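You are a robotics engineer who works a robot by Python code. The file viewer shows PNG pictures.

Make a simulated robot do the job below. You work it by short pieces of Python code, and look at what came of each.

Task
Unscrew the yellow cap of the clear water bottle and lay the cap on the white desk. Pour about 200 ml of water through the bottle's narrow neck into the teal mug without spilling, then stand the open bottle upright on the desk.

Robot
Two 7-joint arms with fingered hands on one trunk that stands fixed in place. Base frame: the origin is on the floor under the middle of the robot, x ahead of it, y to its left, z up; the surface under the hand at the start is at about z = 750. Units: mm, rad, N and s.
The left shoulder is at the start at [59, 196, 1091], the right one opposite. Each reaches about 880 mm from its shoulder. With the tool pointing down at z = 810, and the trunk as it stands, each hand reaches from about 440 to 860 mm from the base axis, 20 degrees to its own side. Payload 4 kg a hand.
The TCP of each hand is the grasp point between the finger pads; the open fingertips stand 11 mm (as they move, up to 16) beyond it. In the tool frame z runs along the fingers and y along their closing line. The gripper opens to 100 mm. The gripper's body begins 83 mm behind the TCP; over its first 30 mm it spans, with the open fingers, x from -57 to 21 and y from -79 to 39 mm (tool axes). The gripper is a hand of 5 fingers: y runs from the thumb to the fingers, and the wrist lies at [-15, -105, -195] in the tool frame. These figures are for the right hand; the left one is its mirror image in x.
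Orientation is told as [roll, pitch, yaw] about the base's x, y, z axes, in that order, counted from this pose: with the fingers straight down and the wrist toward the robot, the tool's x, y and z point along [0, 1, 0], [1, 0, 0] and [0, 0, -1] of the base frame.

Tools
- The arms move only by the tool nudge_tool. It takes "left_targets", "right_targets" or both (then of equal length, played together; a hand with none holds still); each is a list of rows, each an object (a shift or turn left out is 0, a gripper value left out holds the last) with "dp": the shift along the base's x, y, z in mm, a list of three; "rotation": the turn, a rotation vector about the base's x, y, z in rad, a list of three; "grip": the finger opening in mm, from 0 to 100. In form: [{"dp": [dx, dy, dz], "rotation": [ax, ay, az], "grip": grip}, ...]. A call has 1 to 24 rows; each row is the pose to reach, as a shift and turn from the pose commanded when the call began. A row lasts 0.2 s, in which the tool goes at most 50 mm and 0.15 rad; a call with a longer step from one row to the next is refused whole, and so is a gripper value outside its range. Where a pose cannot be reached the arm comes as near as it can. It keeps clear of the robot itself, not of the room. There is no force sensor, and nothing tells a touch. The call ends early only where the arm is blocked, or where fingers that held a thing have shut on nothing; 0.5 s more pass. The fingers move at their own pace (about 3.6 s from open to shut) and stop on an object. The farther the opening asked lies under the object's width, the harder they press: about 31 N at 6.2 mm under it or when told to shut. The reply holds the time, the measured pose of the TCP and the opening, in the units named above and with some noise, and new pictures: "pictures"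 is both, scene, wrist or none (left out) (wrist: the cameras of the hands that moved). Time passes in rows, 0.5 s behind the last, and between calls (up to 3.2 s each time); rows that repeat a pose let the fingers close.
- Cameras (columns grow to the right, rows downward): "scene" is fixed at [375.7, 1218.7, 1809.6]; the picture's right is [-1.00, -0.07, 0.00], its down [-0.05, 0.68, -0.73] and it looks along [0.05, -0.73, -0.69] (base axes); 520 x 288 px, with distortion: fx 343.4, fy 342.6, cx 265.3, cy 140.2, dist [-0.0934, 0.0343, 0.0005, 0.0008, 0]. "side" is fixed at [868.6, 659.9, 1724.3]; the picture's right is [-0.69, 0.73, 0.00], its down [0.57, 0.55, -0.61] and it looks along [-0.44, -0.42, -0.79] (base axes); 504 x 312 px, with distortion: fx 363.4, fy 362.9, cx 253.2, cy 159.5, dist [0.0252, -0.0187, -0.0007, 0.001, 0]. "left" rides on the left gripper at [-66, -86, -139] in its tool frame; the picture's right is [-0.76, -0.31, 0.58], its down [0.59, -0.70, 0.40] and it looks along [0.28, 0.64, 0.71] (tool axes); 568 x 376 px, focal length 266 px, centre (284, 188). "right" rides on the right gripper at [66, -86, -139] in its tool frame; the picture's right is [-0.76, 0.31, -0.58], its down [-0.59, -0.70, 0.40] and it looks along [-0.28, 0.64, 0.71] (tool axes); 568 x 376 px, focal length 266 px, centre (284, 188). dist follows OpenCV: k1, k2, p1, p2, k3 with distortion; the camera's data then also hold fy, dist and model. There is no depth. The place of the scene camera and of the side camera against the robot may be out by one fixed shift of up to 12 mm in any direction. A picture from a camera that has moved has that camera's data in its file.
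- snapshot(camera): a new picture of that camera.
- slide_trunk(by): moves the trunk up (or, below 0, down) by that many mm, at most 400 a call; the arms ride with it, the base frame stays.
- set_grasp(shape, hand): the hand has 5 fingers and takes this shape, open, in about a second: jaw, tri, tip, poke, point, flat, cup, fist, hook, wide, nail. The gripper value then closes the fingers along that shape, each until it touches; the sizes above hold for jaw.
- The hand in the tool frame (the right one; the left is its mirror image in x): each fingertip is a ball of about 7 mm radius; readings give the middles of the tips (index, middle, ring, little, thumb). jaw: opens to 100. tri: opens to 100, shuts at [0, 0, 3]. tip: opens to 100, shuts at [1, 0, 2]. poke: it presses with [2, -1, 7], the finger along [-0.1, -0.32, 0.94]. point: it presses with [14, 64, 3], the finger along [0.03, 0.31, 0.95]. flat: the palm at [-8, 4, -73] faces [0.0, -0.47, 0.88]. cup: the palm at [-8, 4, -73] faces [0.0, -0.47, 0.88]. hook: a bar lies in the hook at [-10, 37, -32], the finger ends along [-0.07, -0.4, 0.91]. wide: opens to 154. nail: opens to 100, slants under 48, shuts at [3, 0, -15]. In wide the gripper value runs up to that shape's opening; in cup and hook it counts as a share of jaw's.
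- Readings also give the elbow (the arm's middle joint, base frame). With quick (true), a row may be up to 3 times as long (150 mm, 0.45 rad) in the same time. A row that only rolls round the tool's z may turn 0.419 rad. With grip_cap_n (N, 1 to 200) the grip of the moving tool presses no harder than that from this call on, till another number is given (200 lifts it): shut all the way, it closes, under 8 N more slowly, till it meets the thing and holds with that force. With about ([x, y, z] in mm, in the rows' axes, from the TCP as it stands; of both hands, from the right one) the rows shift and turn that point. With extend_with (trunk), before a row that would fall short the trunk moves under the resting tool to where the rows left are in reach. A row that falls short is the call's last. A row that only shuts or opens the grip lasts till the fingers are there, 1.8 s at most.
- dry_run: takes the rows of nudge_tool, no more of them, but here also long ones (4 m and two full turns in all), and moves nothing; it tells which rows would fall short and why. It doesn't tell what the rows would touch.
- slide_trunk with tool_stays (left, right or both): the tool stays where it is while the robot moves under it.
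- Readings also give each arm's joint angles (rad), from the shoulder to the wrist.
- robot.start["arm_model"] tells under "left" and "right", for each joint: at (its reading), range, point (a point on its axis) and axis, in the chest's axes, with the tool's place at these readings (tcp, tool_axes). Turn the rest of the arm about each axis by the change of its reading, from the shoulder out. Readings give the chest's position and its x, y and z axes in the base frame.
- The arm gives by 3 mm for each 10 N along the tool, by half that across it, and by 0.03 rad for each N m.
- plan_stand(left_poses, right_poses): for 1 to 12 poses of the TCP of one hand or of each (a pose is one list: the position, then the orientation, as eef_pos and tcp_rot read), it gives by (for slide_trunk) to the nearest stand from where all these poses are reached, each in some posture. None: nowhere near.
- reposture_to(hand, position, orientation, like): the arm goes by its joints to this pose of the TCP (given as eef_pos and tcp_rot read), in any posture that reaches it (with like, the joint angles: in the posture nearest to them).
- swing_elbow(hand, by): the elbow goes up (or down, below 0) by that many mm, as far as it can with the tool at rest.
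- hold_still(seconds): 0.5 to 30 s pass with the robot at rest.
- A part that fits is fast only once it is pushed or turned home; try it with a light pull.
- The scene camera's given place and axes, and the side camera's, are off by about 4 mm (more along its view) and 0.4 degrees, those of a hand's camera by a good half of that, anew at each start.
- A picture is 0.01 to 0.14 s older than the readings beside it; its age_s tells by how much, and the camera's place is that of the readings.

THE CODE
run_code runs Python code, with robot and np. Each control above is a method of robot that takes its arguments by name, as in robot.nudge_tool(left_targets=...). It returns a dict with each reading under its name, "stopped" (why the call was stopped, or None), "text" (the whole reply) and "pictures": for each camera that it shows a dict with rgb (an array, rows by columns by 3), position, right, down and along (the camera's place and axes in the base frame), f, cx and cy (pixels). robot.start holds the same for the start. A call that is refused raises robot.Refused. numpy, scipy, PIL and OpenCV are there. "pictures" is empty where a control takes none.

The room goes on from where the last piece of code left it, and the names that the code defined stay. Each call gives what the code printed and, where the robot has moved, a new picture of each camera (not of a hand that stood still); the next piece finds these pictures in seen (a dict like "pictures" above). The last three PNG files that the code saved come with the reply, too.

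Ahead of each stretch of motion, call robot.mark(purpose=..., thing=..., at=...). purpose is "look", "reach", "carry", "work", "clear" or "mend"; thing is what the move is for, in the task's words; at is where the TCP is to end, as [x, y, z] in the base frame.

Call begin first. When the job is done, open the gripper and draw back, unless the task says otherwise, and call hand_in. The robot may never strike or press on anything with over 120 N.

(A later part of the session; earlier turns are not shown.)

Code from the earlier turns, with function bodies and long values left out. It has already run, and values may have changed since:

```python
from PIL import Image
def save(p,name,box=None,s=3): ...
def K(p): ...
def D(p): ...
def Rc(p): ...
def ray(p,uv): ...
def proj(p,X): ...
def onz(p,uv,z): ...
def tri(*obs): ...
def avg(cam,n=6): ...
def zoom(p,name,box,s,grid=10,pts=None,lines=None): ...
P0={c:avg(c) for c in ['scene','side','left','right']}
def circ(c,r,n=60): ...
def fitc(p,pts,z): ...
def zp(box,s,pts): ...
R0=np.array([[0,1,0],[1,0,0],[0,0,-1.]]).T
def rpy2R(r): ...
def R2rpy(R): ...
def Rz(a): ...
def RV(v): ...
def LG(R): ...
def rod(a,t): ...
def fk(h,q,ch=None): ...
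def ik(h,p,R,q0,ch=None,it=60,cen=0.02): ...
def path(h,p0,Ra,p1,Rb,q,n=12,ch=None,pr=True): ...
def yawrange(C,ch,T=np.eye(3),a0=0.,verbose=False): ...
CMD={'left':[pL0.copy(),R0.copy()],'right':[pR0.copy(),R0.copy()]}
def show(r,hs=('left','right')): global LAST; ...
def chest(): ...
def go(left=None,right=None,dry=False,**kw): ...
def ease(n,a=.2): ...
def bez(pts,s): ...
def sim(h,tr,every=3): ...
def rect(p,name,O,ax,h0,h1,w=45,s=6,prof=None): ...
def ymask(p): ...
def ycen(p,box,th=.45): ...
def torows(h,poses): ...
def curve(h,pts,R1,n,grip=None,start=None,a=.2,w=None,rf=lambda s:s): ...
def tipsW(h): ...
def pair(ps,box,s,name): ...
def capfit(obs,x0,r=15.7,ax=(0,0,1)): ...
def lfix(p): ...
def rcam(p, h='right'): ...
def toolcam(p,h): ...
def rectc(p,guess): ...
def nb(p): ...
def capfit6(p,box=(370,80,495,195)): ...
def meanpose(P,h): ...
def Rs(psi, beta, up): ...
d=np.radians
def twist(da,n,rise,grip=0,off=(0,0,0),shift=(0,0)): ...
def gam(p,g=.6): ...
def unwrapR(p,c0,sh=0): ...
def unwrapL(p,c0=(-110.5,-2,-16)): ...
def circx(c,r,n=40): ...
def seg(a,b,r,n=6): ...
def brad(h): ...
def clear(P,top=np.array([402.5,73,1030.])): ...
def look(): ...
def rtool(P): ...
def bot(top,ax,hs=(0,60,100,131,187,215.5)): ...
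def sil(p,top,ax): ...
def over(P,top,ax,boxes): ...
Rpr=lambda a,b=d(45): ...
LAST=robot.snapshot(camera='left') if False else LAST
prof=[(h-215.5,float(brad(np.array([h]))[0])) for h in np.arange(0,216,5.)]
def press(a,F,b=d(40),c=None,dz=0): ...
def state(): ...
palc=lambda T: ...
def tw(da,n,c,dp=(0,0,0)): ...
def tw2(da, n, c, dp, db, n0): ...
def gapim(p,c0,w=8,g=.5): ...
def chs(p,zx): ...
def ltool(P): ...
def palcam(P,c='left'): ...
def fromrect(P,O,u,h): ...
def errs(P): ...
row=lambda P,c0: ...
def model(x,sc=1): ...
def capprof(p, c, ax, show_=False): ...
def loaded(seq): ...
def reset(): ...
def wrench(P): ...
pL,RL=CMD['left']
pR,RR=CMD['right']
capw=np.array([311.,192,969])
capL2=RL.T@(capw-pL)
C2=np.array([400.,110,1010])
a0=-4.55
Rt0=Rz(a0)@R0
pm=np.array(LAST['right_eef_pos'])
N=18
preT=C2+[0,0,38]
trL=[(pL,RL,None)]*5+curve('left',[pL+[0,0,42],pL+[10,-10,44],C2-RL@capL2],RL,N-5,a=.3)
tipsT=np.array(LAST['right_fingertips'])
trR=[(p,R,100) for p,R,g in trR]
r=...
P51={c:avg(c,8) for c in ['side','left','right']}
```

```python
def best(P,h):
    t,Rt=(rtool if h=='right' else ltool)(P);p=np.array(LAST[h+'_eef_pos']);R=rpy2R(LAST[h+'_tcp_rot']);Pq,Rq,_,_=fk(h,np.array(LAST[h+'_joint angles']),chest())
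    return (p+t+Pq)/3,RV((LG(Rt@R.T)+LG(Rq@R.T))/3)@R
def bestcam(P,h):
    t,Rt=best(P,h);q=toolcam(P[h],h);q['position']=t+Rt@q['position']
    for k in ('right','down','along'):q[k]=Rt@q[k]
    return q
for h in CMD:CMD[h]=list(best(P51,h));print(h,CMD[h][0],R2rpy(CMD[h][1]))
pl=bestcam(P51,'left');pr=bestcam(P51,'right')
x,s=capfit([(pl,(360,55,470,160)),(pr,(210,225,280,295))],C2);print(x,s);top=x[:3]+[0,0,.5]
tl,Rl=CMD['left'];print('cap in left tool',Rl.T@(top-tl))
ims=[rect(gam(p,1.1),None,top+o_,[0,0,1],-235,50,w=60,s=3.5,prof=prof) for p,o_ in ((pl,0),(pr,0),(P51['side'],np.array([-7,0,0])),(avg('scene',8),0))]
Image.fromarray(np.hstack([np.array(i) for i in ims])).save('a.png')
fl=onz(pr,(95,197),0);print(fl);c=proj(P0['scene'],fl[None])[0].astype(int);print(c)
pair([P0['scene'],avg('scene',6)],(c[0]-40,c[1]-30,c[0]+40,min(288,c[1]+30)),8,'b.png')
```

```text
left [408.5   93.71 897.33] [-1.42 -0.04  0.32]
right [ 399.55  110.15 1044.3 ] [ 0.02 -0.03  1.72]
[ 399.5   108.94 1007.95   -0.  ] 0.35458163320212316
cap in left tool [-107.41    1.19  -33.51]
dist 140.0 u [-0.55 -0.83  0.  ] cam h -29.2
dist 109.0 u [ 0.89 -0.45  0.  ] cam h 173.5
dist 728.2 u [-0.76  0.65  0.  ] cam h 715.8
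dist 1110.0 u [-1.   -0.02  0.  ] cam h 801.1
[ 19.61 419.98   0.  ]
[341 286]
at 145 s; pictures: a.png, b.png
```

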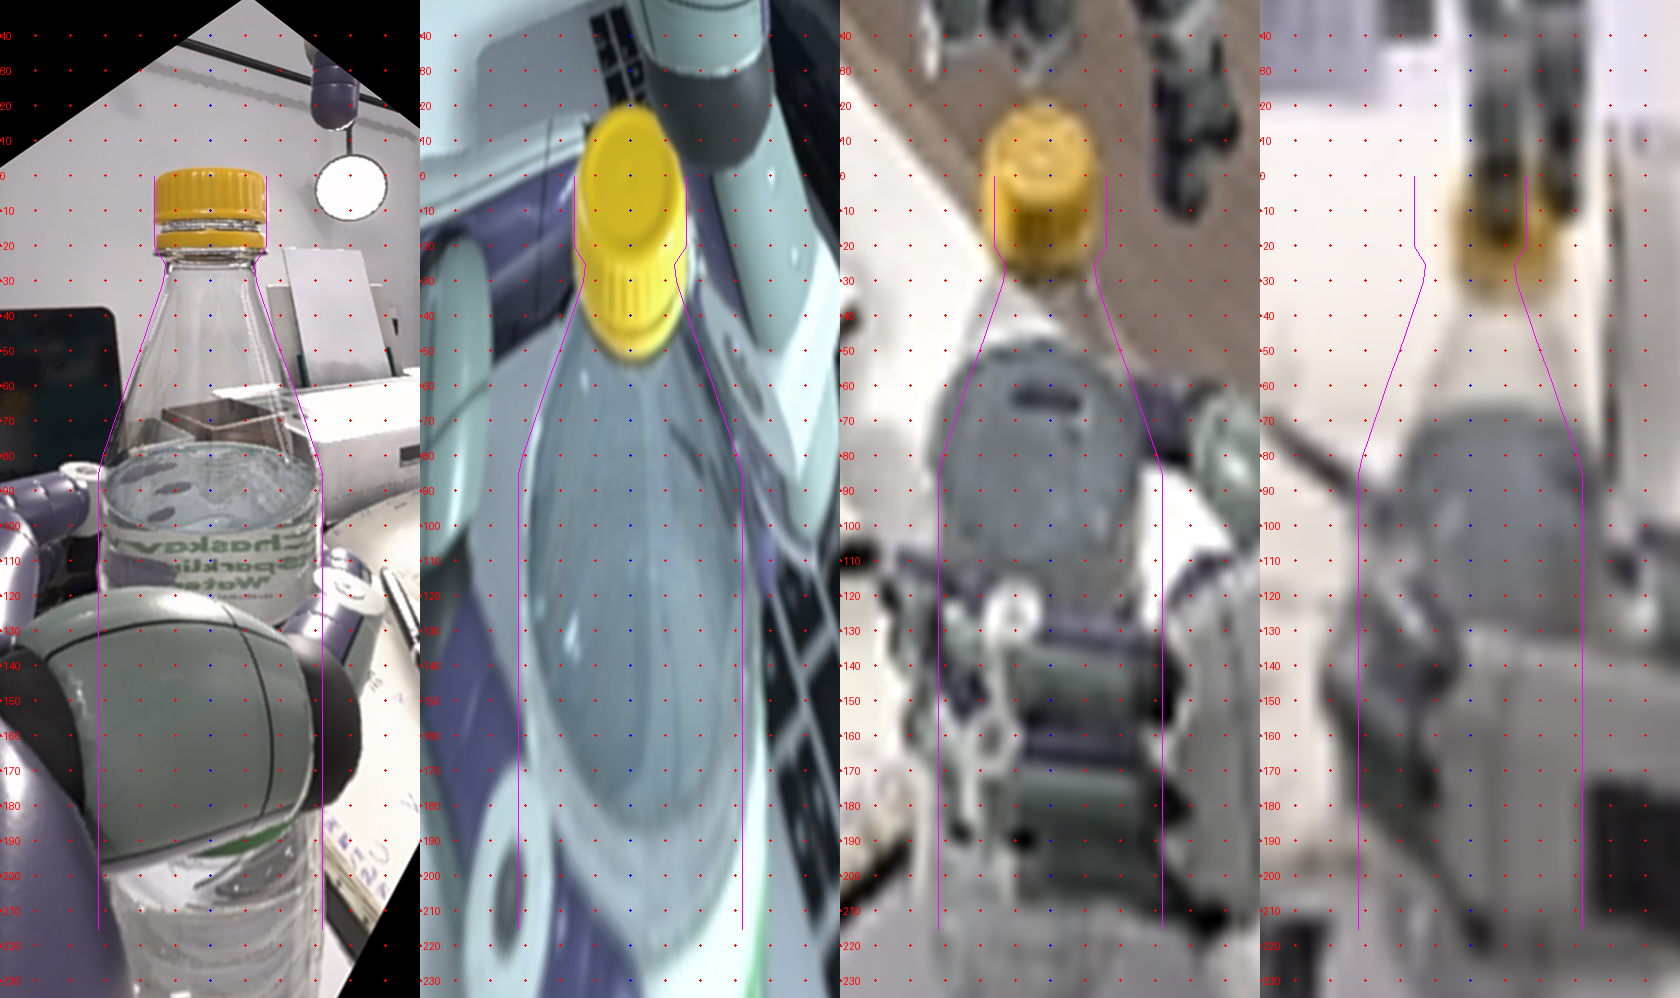

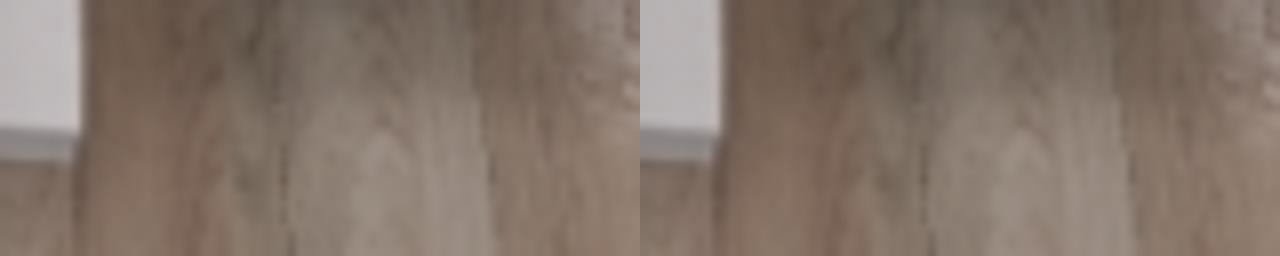

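```python
Rt0=Rz(-4.55)@R0;pg=top+[0,0,-2.5]-Rt0@[.7,0,0]
robot.mark(purpose='reach',thing='yellow cap',at=pg.tolist())
r=go(right=curve('right',[pg],Rt0,9,grip=43,a=.3));print(r['right_fingertips'])
def look2(c):
    P={k:avg(k,8) for k in ['left','right']};q=bestcam(P,'right');t,Rt=best(P,'right')
    zoom(gam(q,.8),'a.png',(215,180,355,305),6,pts=proj(q,t+np.array(LAST['right_fingertips'])@Rt.T))
    im=rect(gam(bestcam(P,'left'),.8),None,c,[0,0,1],-40,22.5,w=40,s=12);Image.fromarray(np.hstack([np.array(Image.open('a.png')),np.array(im)])).save('a.png');return P
P52=look2(top);print(best(P52,'right')[0])
```

```text
t 146.7 stopped None chest [18.3, 0.5, 1204.8] [0.9983, -0.0001, -0.0575]
  right [400.6, 109.8, 1006.3] [-0.005, 0.0, 1.729] grip 41.9 q [1.923, 0.354, -1.918, 1.862, -1.077, 0.661, 2.667] elbow [358.3, -290.8, 1289.3]
    err [0.4  0.74 0.35] [ 0.05 -0.28 -0.24]
[[9.5, 29.4, 3.7], [-9.3, 28.1, 2.5], [-22.4, -17.3, -41.6], [-32.6, -15.8, -49.1], [0.5, -29.1, 2.8]]
dist 140.1 u [-0.55 -0.83  0.  ] cam h -29.2
[ 400.44  110.29 1006.19]
at 147 s; pictures: scene, right, side, a.png
```

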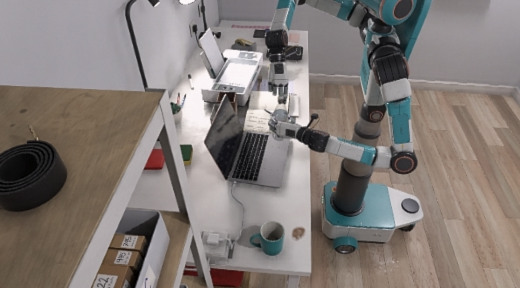

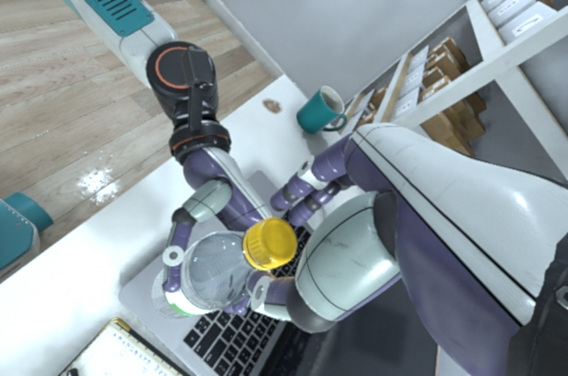

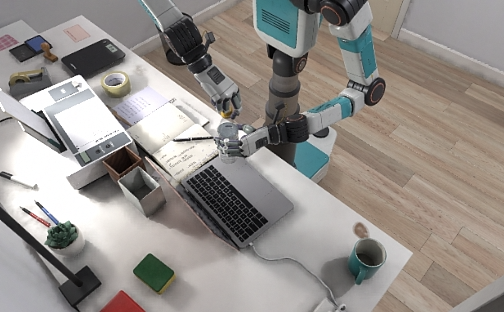

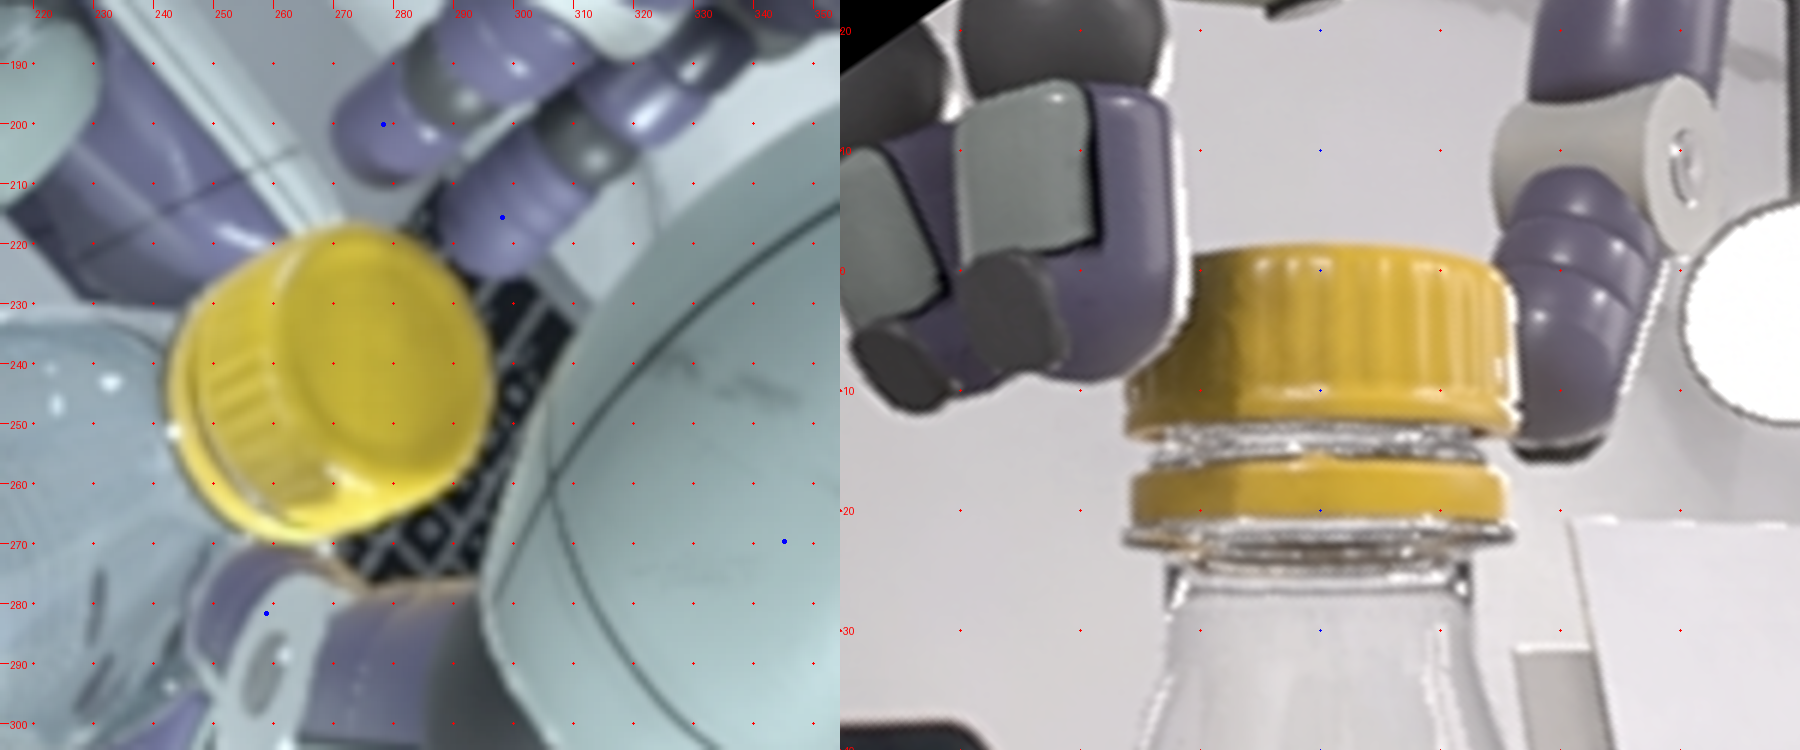

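```python
p0,Ra=CMD['right'];p1=p0+[0,-.3,-1.5]
robot.mark(purpose='work',thing='yellow cap',at=p1.tolist())
tA=[(p0+(p1-p0)*min(1,(i+1)/2),Ra,14) for i in range(7)]
sv=CMD['right'];CMD['right']=[p1,Ra];tB=twist(1.2,10,.6,grip=14,off=(.5,-.5,0));CMD['right']=sv
r=go(right=tA+tB);show(r,['left']);print(r['right_fingertips'],r['left_fingertips'])
if r['stopped']:reset()
P53=look2(top)
```

```text
t 151.2 stopped None chest [18.3, 0.6, 1204.8] [0.9983, -0.0001, -0.0575]
  right [400.2, 111.0, 1005.0] [-0.003, 0.0, 2.929] grip 23.2 q [1.691, 0.07, -1.67, 1.342, -0.843, 1.56, 1.445] elbow [381.7, -188.3, 1223.7]
    err [ 0.8   2.22 -0.05] [ 0.17 -0.04 -0.24]
t 151.2 stopped None chest [18.3, 0.6, 1204.8] [0.9983, -0.0001, -0.0575]
  left [408.3, 93.8, 897.5] [-1.422, -0.047, 0.323] grip 39.3 q [-0.361, 0.276, -0.016, 2.159, 1.325, -0.487, 0.379] elbow [-66.9, 289.7, 888.2]
    err [-0.2   0.09  0.17] [ 0.1  -0.15  0.02]
[[8.3, 19.0, 4.0], [-9.7, 17.7, 3.3], [-22.9, -19.7, -56.5], [-32.0, -17.1, -62.4], [-0.8, -19.6, 1.8]] [[-6.3, 30.4, 3.7], [10.8, 28.1, 4.1], [27.6, 30.5, 1.2], [42.6, 30.0, -11.2], [-0.6, -31.3, 2.2]]
dist 140.1 u [-0.55 -0.84  0.  ] cam h -29.8
at 151 s; pictures: scene, right, side, a.png
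```

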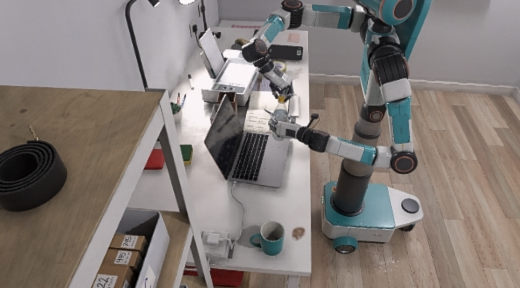

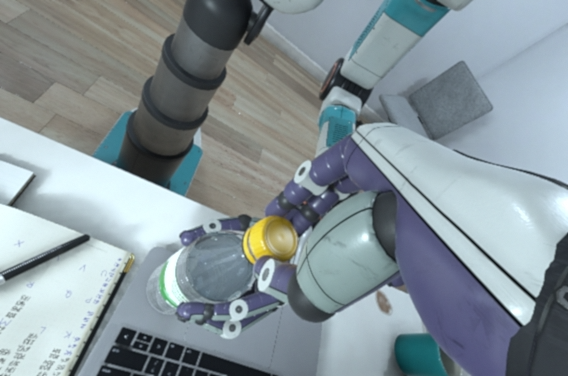

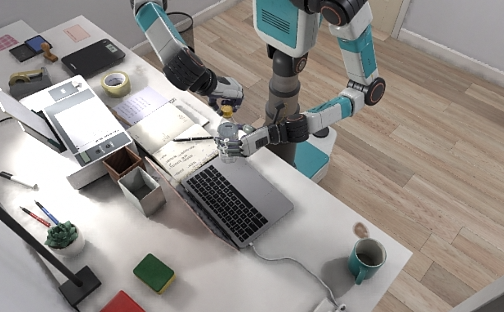

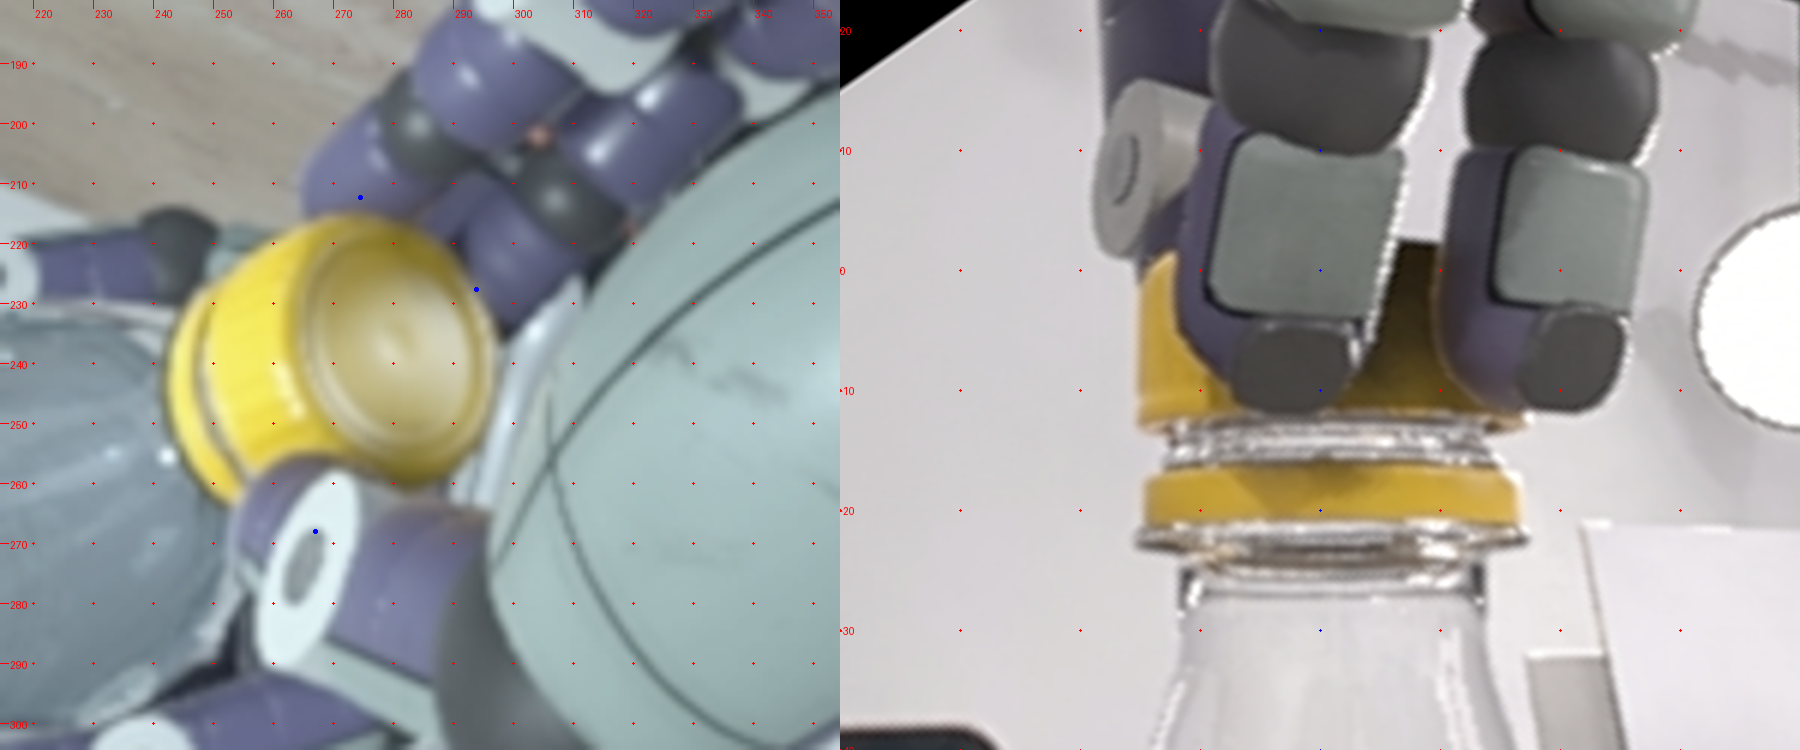

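```python
r=go(right=twist(2.3,19,1.4,grip=14,off=(-.5,-.6,0)));show(r,['left']);print(r['right_fingertips'],r['left_fingertips'])
if r['stopped']:reset()
P54=look2(top)
```

```text
t 155.4 stopped None chest [19.0, 1.4, 1201.5] [0.9982, -0.0001, -0.0591]
  right [400.7, 109.8, 1007.0] [-0.007, 0.004, -1.052] grip 23.2 q [1.854, -0.147, -1.756, 1.656, -1.567, 1.948, -0.349] elbow [365.9, -116.1, 1269.3]
    err [-0.12  0.93  0.55] [-0.    0.46 -0.11]
t 155.4 stopped None chest [19.0, 1.4, 1201.5] [0.9982, -0.0001, -0.0591]
  left [408.5, 94.1, 897.4] [-1.422, -0.038, 0.322] grip 40.1 q [-0.36, 0.274, -0.009, 2.171, 1.304, -0.499, 0.41] elbow [-72.3, 286.6, 885.5]
    err [-0.    0.39  0.07] [-0.07  0.34 -0.04]
[[9.1, 18.3, 3.8], [-7.7, 17.4, 3.0], [-22.5, -19.4, -56.5], [-32.0, -17.1, -62.4], [-3.5, -18.5, 2.6]] [[-6.3, 30.4, 3.7], [10.8, 27.5, 4.6], [26.7, 28.6, 0.2], [42.6, 30.0, -11.2], [-0.6, -31.3, 2.2]]
dist 140.0 u [-0.55 -0.83  0.  ] cam h -28.8
at 155 s; pictures: scene, right, side, a.png
```

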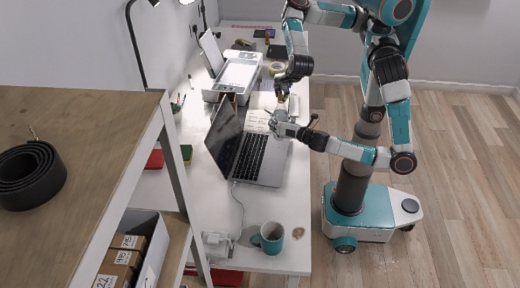

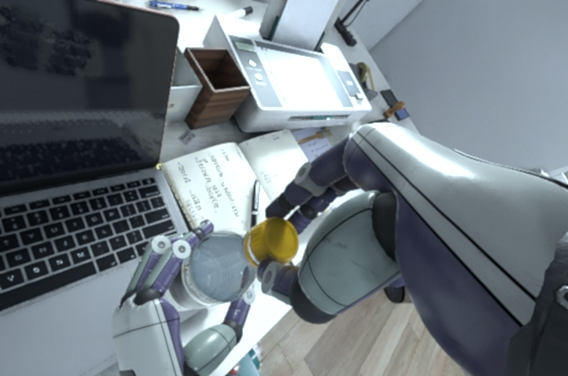

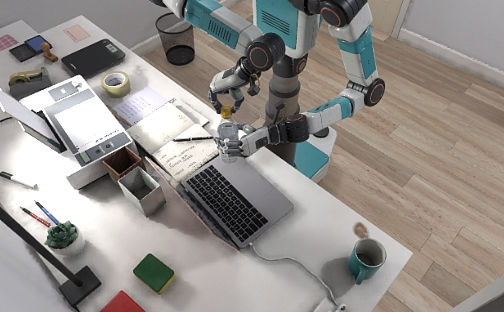

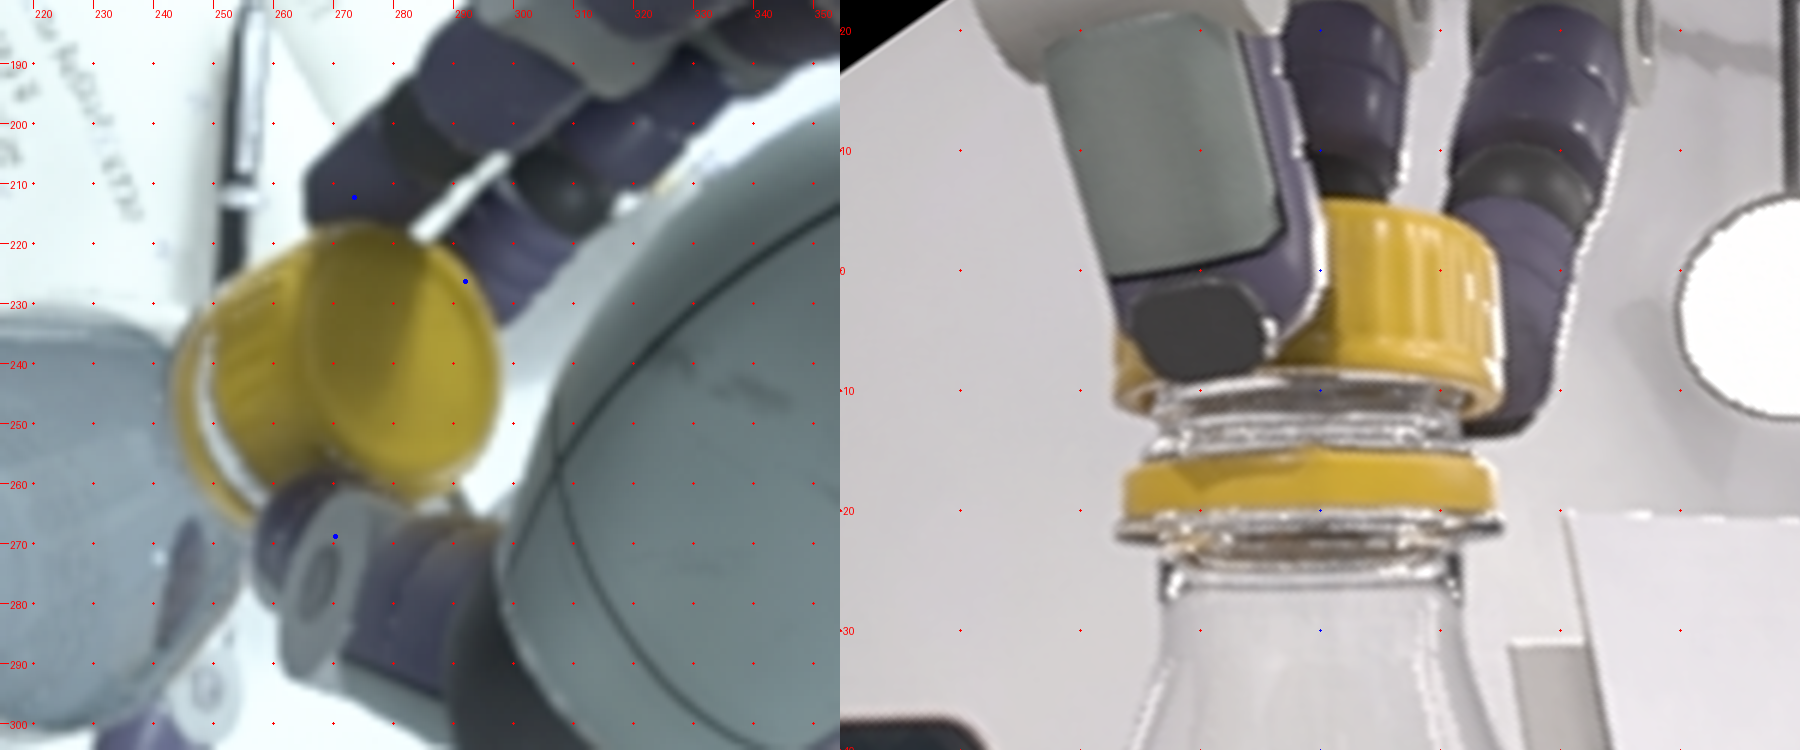

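```python
tr=twist(.3,5,7,grip=14,off=(-.8,-.6,0))
robot.mark(purpose='work',thing='yellow cap',at=tr[-1][0].tolist())
r=go(right=tr);show(r,['left']);print(r['right_fingertips'],r['left_fingertips'])
if r['stopped']:reset()
P55=look2(top)
```

```text
t 156.6 stopped None chest [18.9, 1.1, 1201.5] [0.9983, -0.0001, -0.0591]
  right [400.4, 110.2, 1014.8] [-0.004, 0.003, -0.755] grip 23.5 q [1.894, -0.094, -1.756, 1.792, -1.686, 1.868, -0.56] elbow [366.9, -135.2, 1284.6]
    err [-0.41  1.03  1.35] [-0.05  0.28 -0.29]
t 156.6 stopped None chest [18.9, 1.1, 1201.5] [0.9983, -0.0001, -0.0591]
  left [408.4, 94.2, 897.8] [-1.423, -0.04, 0.322] grip 40.2 q [-0.36, 0.276, -0.009, 2.171, 1.307, -0.499, 0.408] elbow [-72.3, 286.6, 885.5]
    err [-0.1   0.49  0.47] [-0.08  0.22 -0.04]
[[9.1, 18.3, 3.8], [-7.7, 17.4, 3.0], [-22.5, -19.4, -56.5], [-32.0, -17.1, -62.4], [-1.5, -20.4, 1.8]] [[-6.3, 30.4, 3.7], [10.8, 27.5, 4.6], [26.7, 28.6, 0.2], [42.6, 30.0, -11.2], [-0.6, -31.3, 2.2]]
dist 140.2 u [-0.55 -0.83  0.  ] cam h -28.7
at 157 s; pictures: scene, right, side, a.png
```

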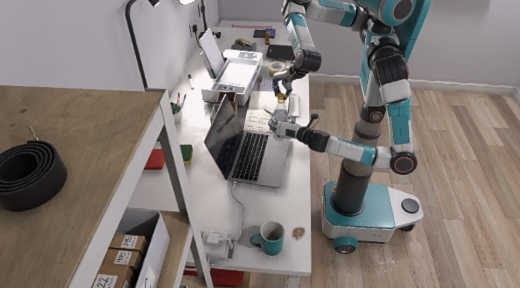

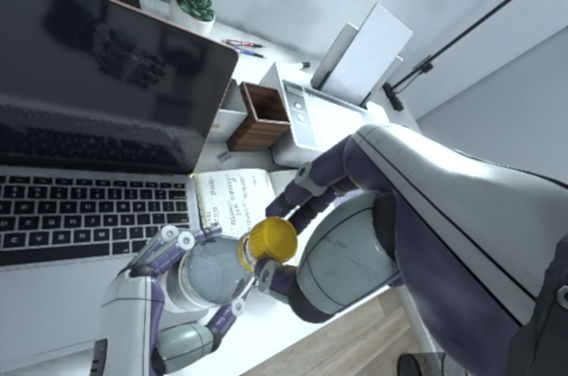

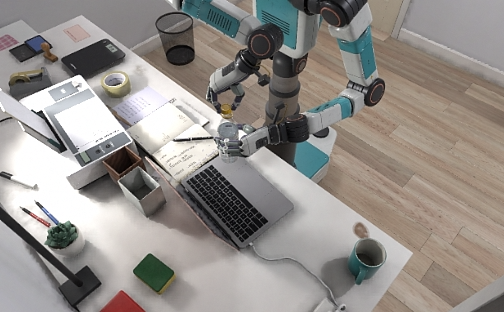

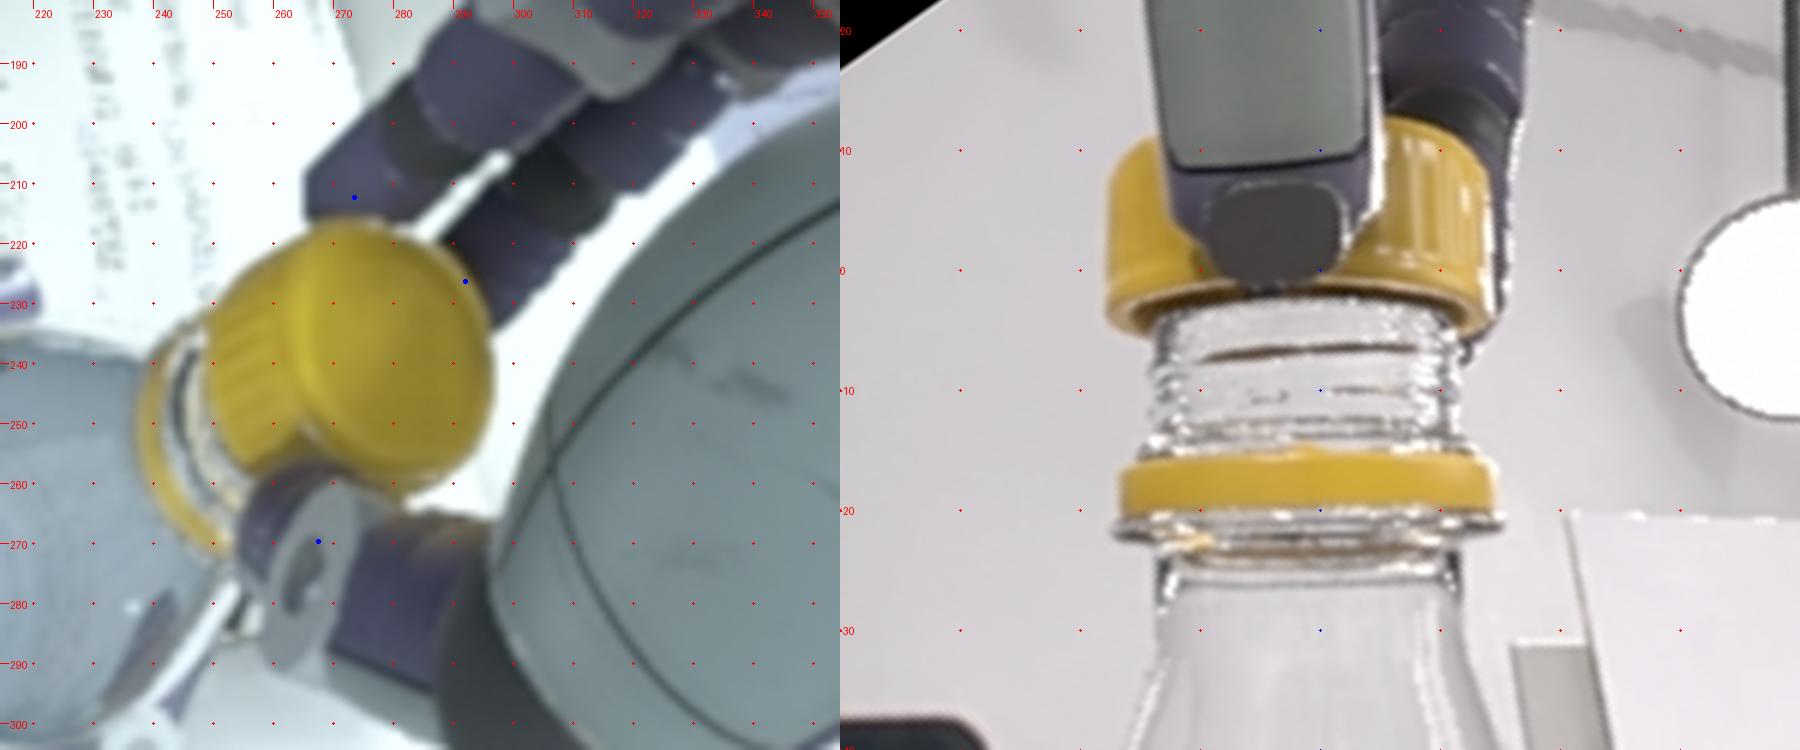

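```python
tl,Rl=best(P55,'left');uL=Rl.T@[0,0,1.];ML=Rl.T@(top+[0,0,-4.7]-tl);print(uL,ML)
pL,RL=CMD['left'];pR,RR=CMD['right']
psi=d(-10);psi0=np.arctan2(RL[1,2],RL[0,2]);RU=Rz(psi-psi0)@RL;kk=np.array([np.cos(psi),np.sin(psi),0]);dd=np.cross([0,0,1],kk);print(np.degrees(psi0))
MUG=np.array([392.,617,847])
def pourpose(th,back,hz):
    R=RV(-th*kk)@RU;a=R@uL;low=np.cos(th)*dd-np.sin(th)*np.array([0,0,1]);lip=MUG-back*dd+[0,0,hz]
    return lip-11*low-R@ML,R
for th,bk,hz in ((60,16,50),(70,9,28),(78,7,20),(88,6,15)):print(th,pourpose(d(th),bk,hz)[0])
PU=np.array([392.,490,905])
q=path('left',pL,RL,PU,RU,np.array(LAST['left_joint angles']),ch=chest());pp,R_=PU,RU
for th,bk,hz in ((30,60,125),(60,16,50),(78,7,20),(92,6,15)):
    P=pourpose(d(th),bk,hz);q=path('left',pp,R_,*P,q,ch=chest());pp,R_=P
for spot in ([302,90],[306,170]):
  for a in (-.75,-.2,.5,1.2):
    R=Rz(a)@R0;print(spot,a,end=' ');path('right',pR,RR,np.array([*spot,761.]),R,np.array(LAST['right_joint angles']),ch=chest())
    t=go(left=[(PU,RU)]*3,right=[(pR+[0,0,20],RR),(np.array([*spot,850.]),R),(np.array([*spot,761.]),R)],dry=True)
```

```text
[-0.99  0.04 -0.15] [-102.48    0.92  -32.42]
-71.13402285752615
60 [389.36 504.2  850.33]
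70 [389.42 504.54 845.63]
78 [389.23 503.46 852.14]
88 [389.23 503.48 865.65]
[-0.28 -0.02  0.79  2.07  0.86 -0.4   0.83] 0.0 0.0 elbow [-54. 211. 869.] wrist [181. 421. 914.] [230. 446. 909.]
[-0.21  0.01  0.88  2.09  0.75 -0.84  1.36] 0.0 0.0 elbow [-34. 224. 865.] wrist [180. 446. 944.] [228. 464. 923.]
[-0.19  0.15  0.9   1.96  0.91 -1.14  1.72] 0.0 0.0 elbow [-25. 271. 870.] wrist [189. 495. 945.] [234. 499. 914.]
[-0.18  0.24  0.91  1.89  1.06 -1.3   1.95] 0.0 0.0 elbow [-21. 304. 878.] wrist [194. 525. 956.] [238. 519. 923.]
[-0.19  0.35  0.91  1.84  1.22 -1.4   2.17] 0.0 0.0 elbow [-22. 338. 892.] wrist [199. 551. 977.] [241. 537. 944.]
[302, 90] -0.75 [ 1.48 -0.29 -2.24  1.8  -1.99  1.65 -0.13] 0.0 0.0 elbow [ 354.  -74. 1134.] wrist [215. 151. 956.] [239. 128. 912.]
every row is in reach
[302, 90] -0.2 [ 1.52 -0.23 -2.32  1.99 -2.34  1.55 -0.44] 0.0 0.0 elbow [ 364.  -97. 1145.] wrist [196.  96. 956.] [228.  90. 912.]
every row is in reach
[302, 90] 0.5 [ 1.55 -0.03 -2.39  2.12 -2.8   1.25 -0.96] 0.0 0.0 elbow [ 378. -165. 1153.] wrist [217.  26. 956.] [246.  42. 912.]
every row is in reach
[302, 90] 1.2 [ 1.42  0.31 -2.2   2.08 -2.82  0.73 -1.93] 0.0 0.0 elbow [ 362. -276. 1115.] wrist [278. -13. 956.] [290.  17. 912.]
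every row is in reach
[306, 170] -0.75 [ 1.26 -0.37 -2.06  1.51 -2.14  1.83 -0.35] 0.0 0.0 elbow [ 322.  -46. 1075.] wrist [219. 231. 956.] [243. 208. 912.]
every row is in reach
[306, 170] -0.2 [ 1.45 -0.36 -2.23  1.74 -2.27  1.55 -0.59] 0.0 0.0 elbow [ 343.  -51. 1127.] wrist [200. 176. 956.] [232. 170. 912.]
every row is in reach
[306, 170] 0.5 [ 1.51 -0.19 -2.29  1.92 -2.65  1.22 -1.04] 0.0 0.0 elbow [ 366. -107. 1142.] wrist [221. 106. 956.] [250. 122. 912.]
every row is in reach
[306, 170] 1.2 [ 1.51  0.01 -2.25  1.9  -2.76  0.69 -1.73] 0.0 0.0 elbow [ 377. -174. 1142.] wrist [282.  67. 956.] [294.  97. 912.]
every row is in reach
at 157 s; pictures: scene, side
```

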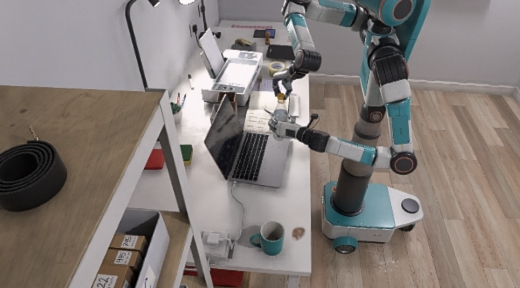

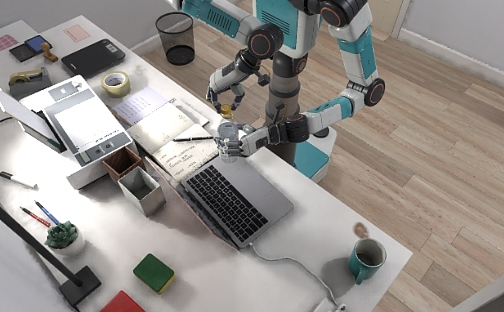

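```python
SP=np.array([305.,120,761.]);Rsp=Rz(-.3)@R0
up1=pR+[0,0,16]
trR=[(pR+[0,0,z],RR,14) for z in (4,10,16)]+curve('right',[up1+[-40,0,12],[305,118,1020],SP+[0,0,150],SP+[0,0,3]],Rsp,19,grip=14,start=(up1,RR),a=.35,rf=lambda s:min(1,s/.85))+[(SP+[0,0,1.2],Rsp,14),(SP,Rsp,14)]
trL=[(pL,RL,None)]*3+curve('left',[pL+[0,120,10],PU],RU,21,a=.3)
for A,B in list(zip(trL,trR))[::3]:print(A[0].round(),B[0].round())
t=go(left=trL,right=trR,dry=True)
if t.startswith('every'):
    robot.mark(purpose='carry',thing='yellow cap',at=SP.tolist())
    r=go(left=trL,right=trR);print(r['right_fingertips'],r['left_fingertips'])
    if r['stopped']:reset()
    P56={c:avg(c,8) for c in ['scene','side','left','right']}
    pair([gam(P55['right'],.9),gam(P56['right'],1.2)],(205,175,345,315),6,'a.png')
```

```text
[409.  94. 897.] [ 401.  109. 1017.]
[409.  96. 898.] [ 399.  109. 1030.]
[408. 128. 900.] [ 370.  111. 1030.]
[406. 198. 903.] [327. 116. 987.]
[403. 278. 905.] [310. 119. 911.]
[399. 359. 905.] [305. 120. 834.]
[395. 437. 905.] [305. 120. 782.]
[393. 481. 905.] [305. 120. 764.]
every row is in reach
t 161.8 stopped None chest [16.6, 0.1, 1206.0] [0.9984, -0.0001, -0.0572]
  left [390.7, 490.7, 904.8] [-1.424, -0.042, 1.385] grip 40.3 q [-0.295, -0.002, 0.77, 2.054, 0.86, -0.375, 0.852] elbow [-60.0, 216.7, 874.6]
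    err [-1.3  0.7 -0.2] [-0.13 -0.05 -0.27]
  right [304.8, 122.0, 760.9] [-0.004, 0.002, -0.303] grip 23.6 q [1.009, -0.03, -1.888, 1.847, -2.737, 1.925, -0.909] elbow [309.0, -158.5, 997.2]
    err [-0.2  2.  -0.1] [-0.18  0.18 -0.17]
[[9.3, 18.7, 3.0], [-9.4, 18.1, 2.8], [-22.5, -19.4, -56.5], [-32.0, -17.1, -62.4], [0.4, -19.2, 2.4]] [[-6.3, 30.4, 3.7], [10.9, 27.5, 4.0], [27.0, 30.2, 0.4], [43.2, 31.2, -11.9], [-0.6, -31.3, 2.2]]
at 162 s; pictures: scene, right, left, side, a.png
```

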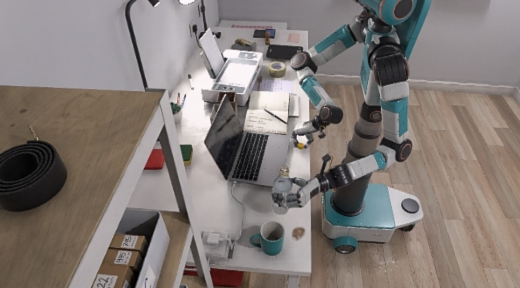

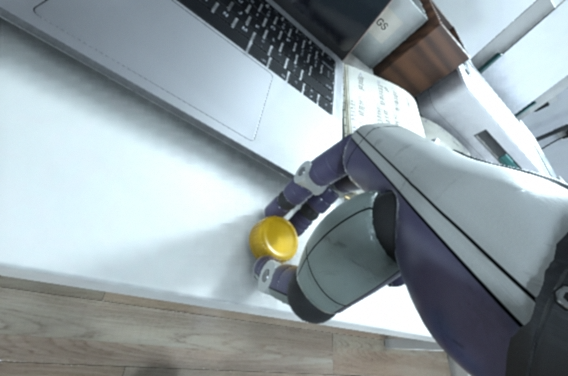

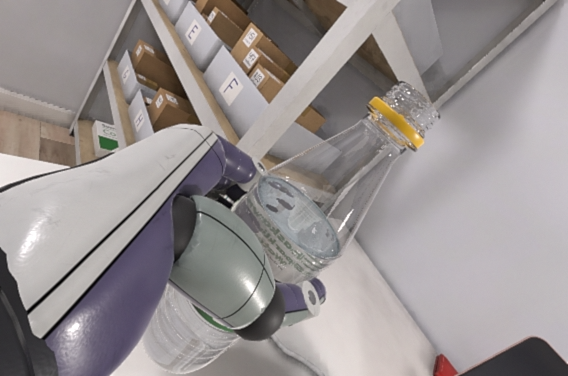

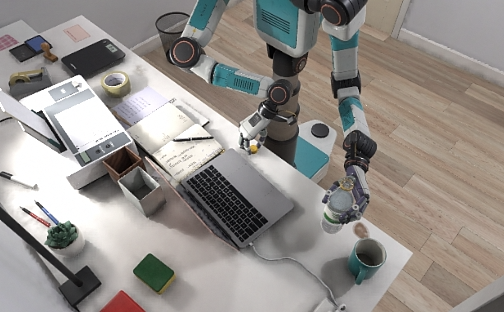

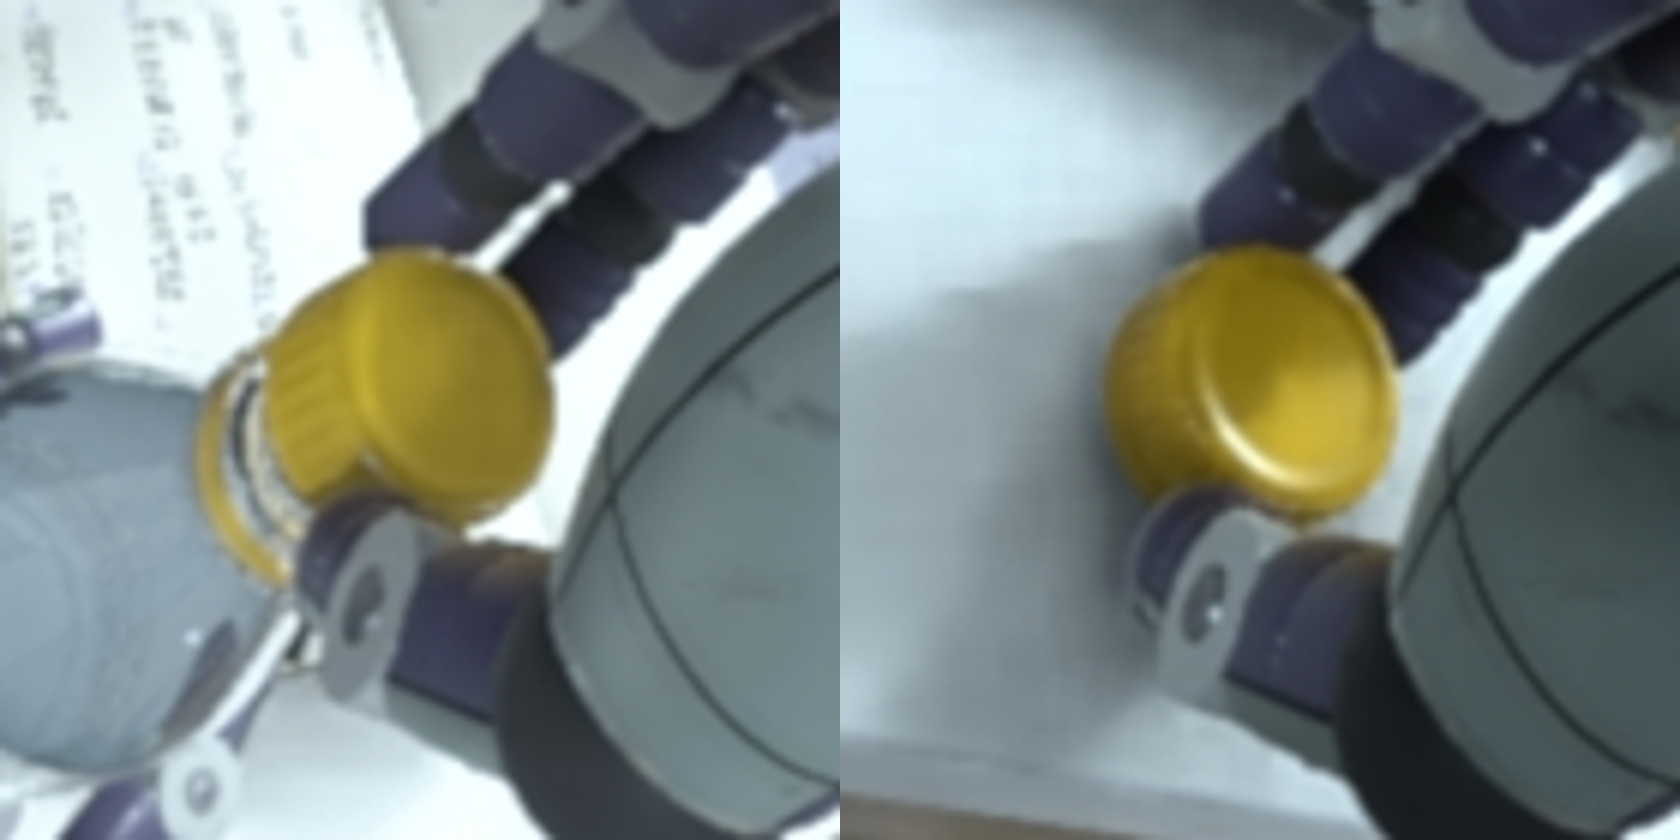

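```python
pR,RR=CMD['right'];away=np.array([350.,40,960])
trR=[(pR,RR,50)]*6+curve('right',[pR+[0,0,110],away],RR,11,grip=50,a=.35)
robot.mark(purpose='clear',thing='yellow cap',at=away.tolist())
r=go(right=trR);show(r,['left'])
if r['stopped']:reset()
P57={c:avg(c,12) for c in ['scene','side','left','right']}
tl,Rl=best(P57,'left');mo=tl+Rl@ML;print(mo)
rect(gam(bestcam(P57,'left'),1.3),'a.png',mo,[0,0,1],-125,12,w=50,s=9)
c=proj(P57['side'],np.array([MUG]))[0].astype(int);zoom(gam(P57['side'],.7),'b.png',(c[0]-60,c[1]-85,c[0]+40,c[1]+40),9)
```

```text
t 167.5 stopped None chest [16.7, 0.1, 1206.1] [0.9984, -0.0001, -0.0572]
  right [351.1, 41.8, 961.4] [-0.004, 0.0, -0.303] grip 50.9 q [1.787, 0.14, -1.85, 2.276, -2.028, 1.773, -0.696] elbow [376.9, -215.0, 1252.6]
    err [1.1 1.8 1.4] [-0.22  0.07 -0.17]
t 167.5 stopped None chest [16.7, 0.1, 1206.1] [0.9984, -0.0001, -0.0572]
  left [390.9, 490.5, 905.3] [-1.426, -0.042, 1.385] grip 40.5 q [-0.295, -0.002, 0.77, 2.056, 0.86, -0.375, 0.85] elbow [-60.0, 216.7, 874.6]
    err [-1.1  0.5  0.3] [-0.15 -0.16 -0.28]
[ 372.68  489.81 1011.28]
dist 140.2 u [ 0.46 -0.89  0.  ] cam h -24.3
at 168 s; pictures: scene, right, side, a.png, b.png
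```

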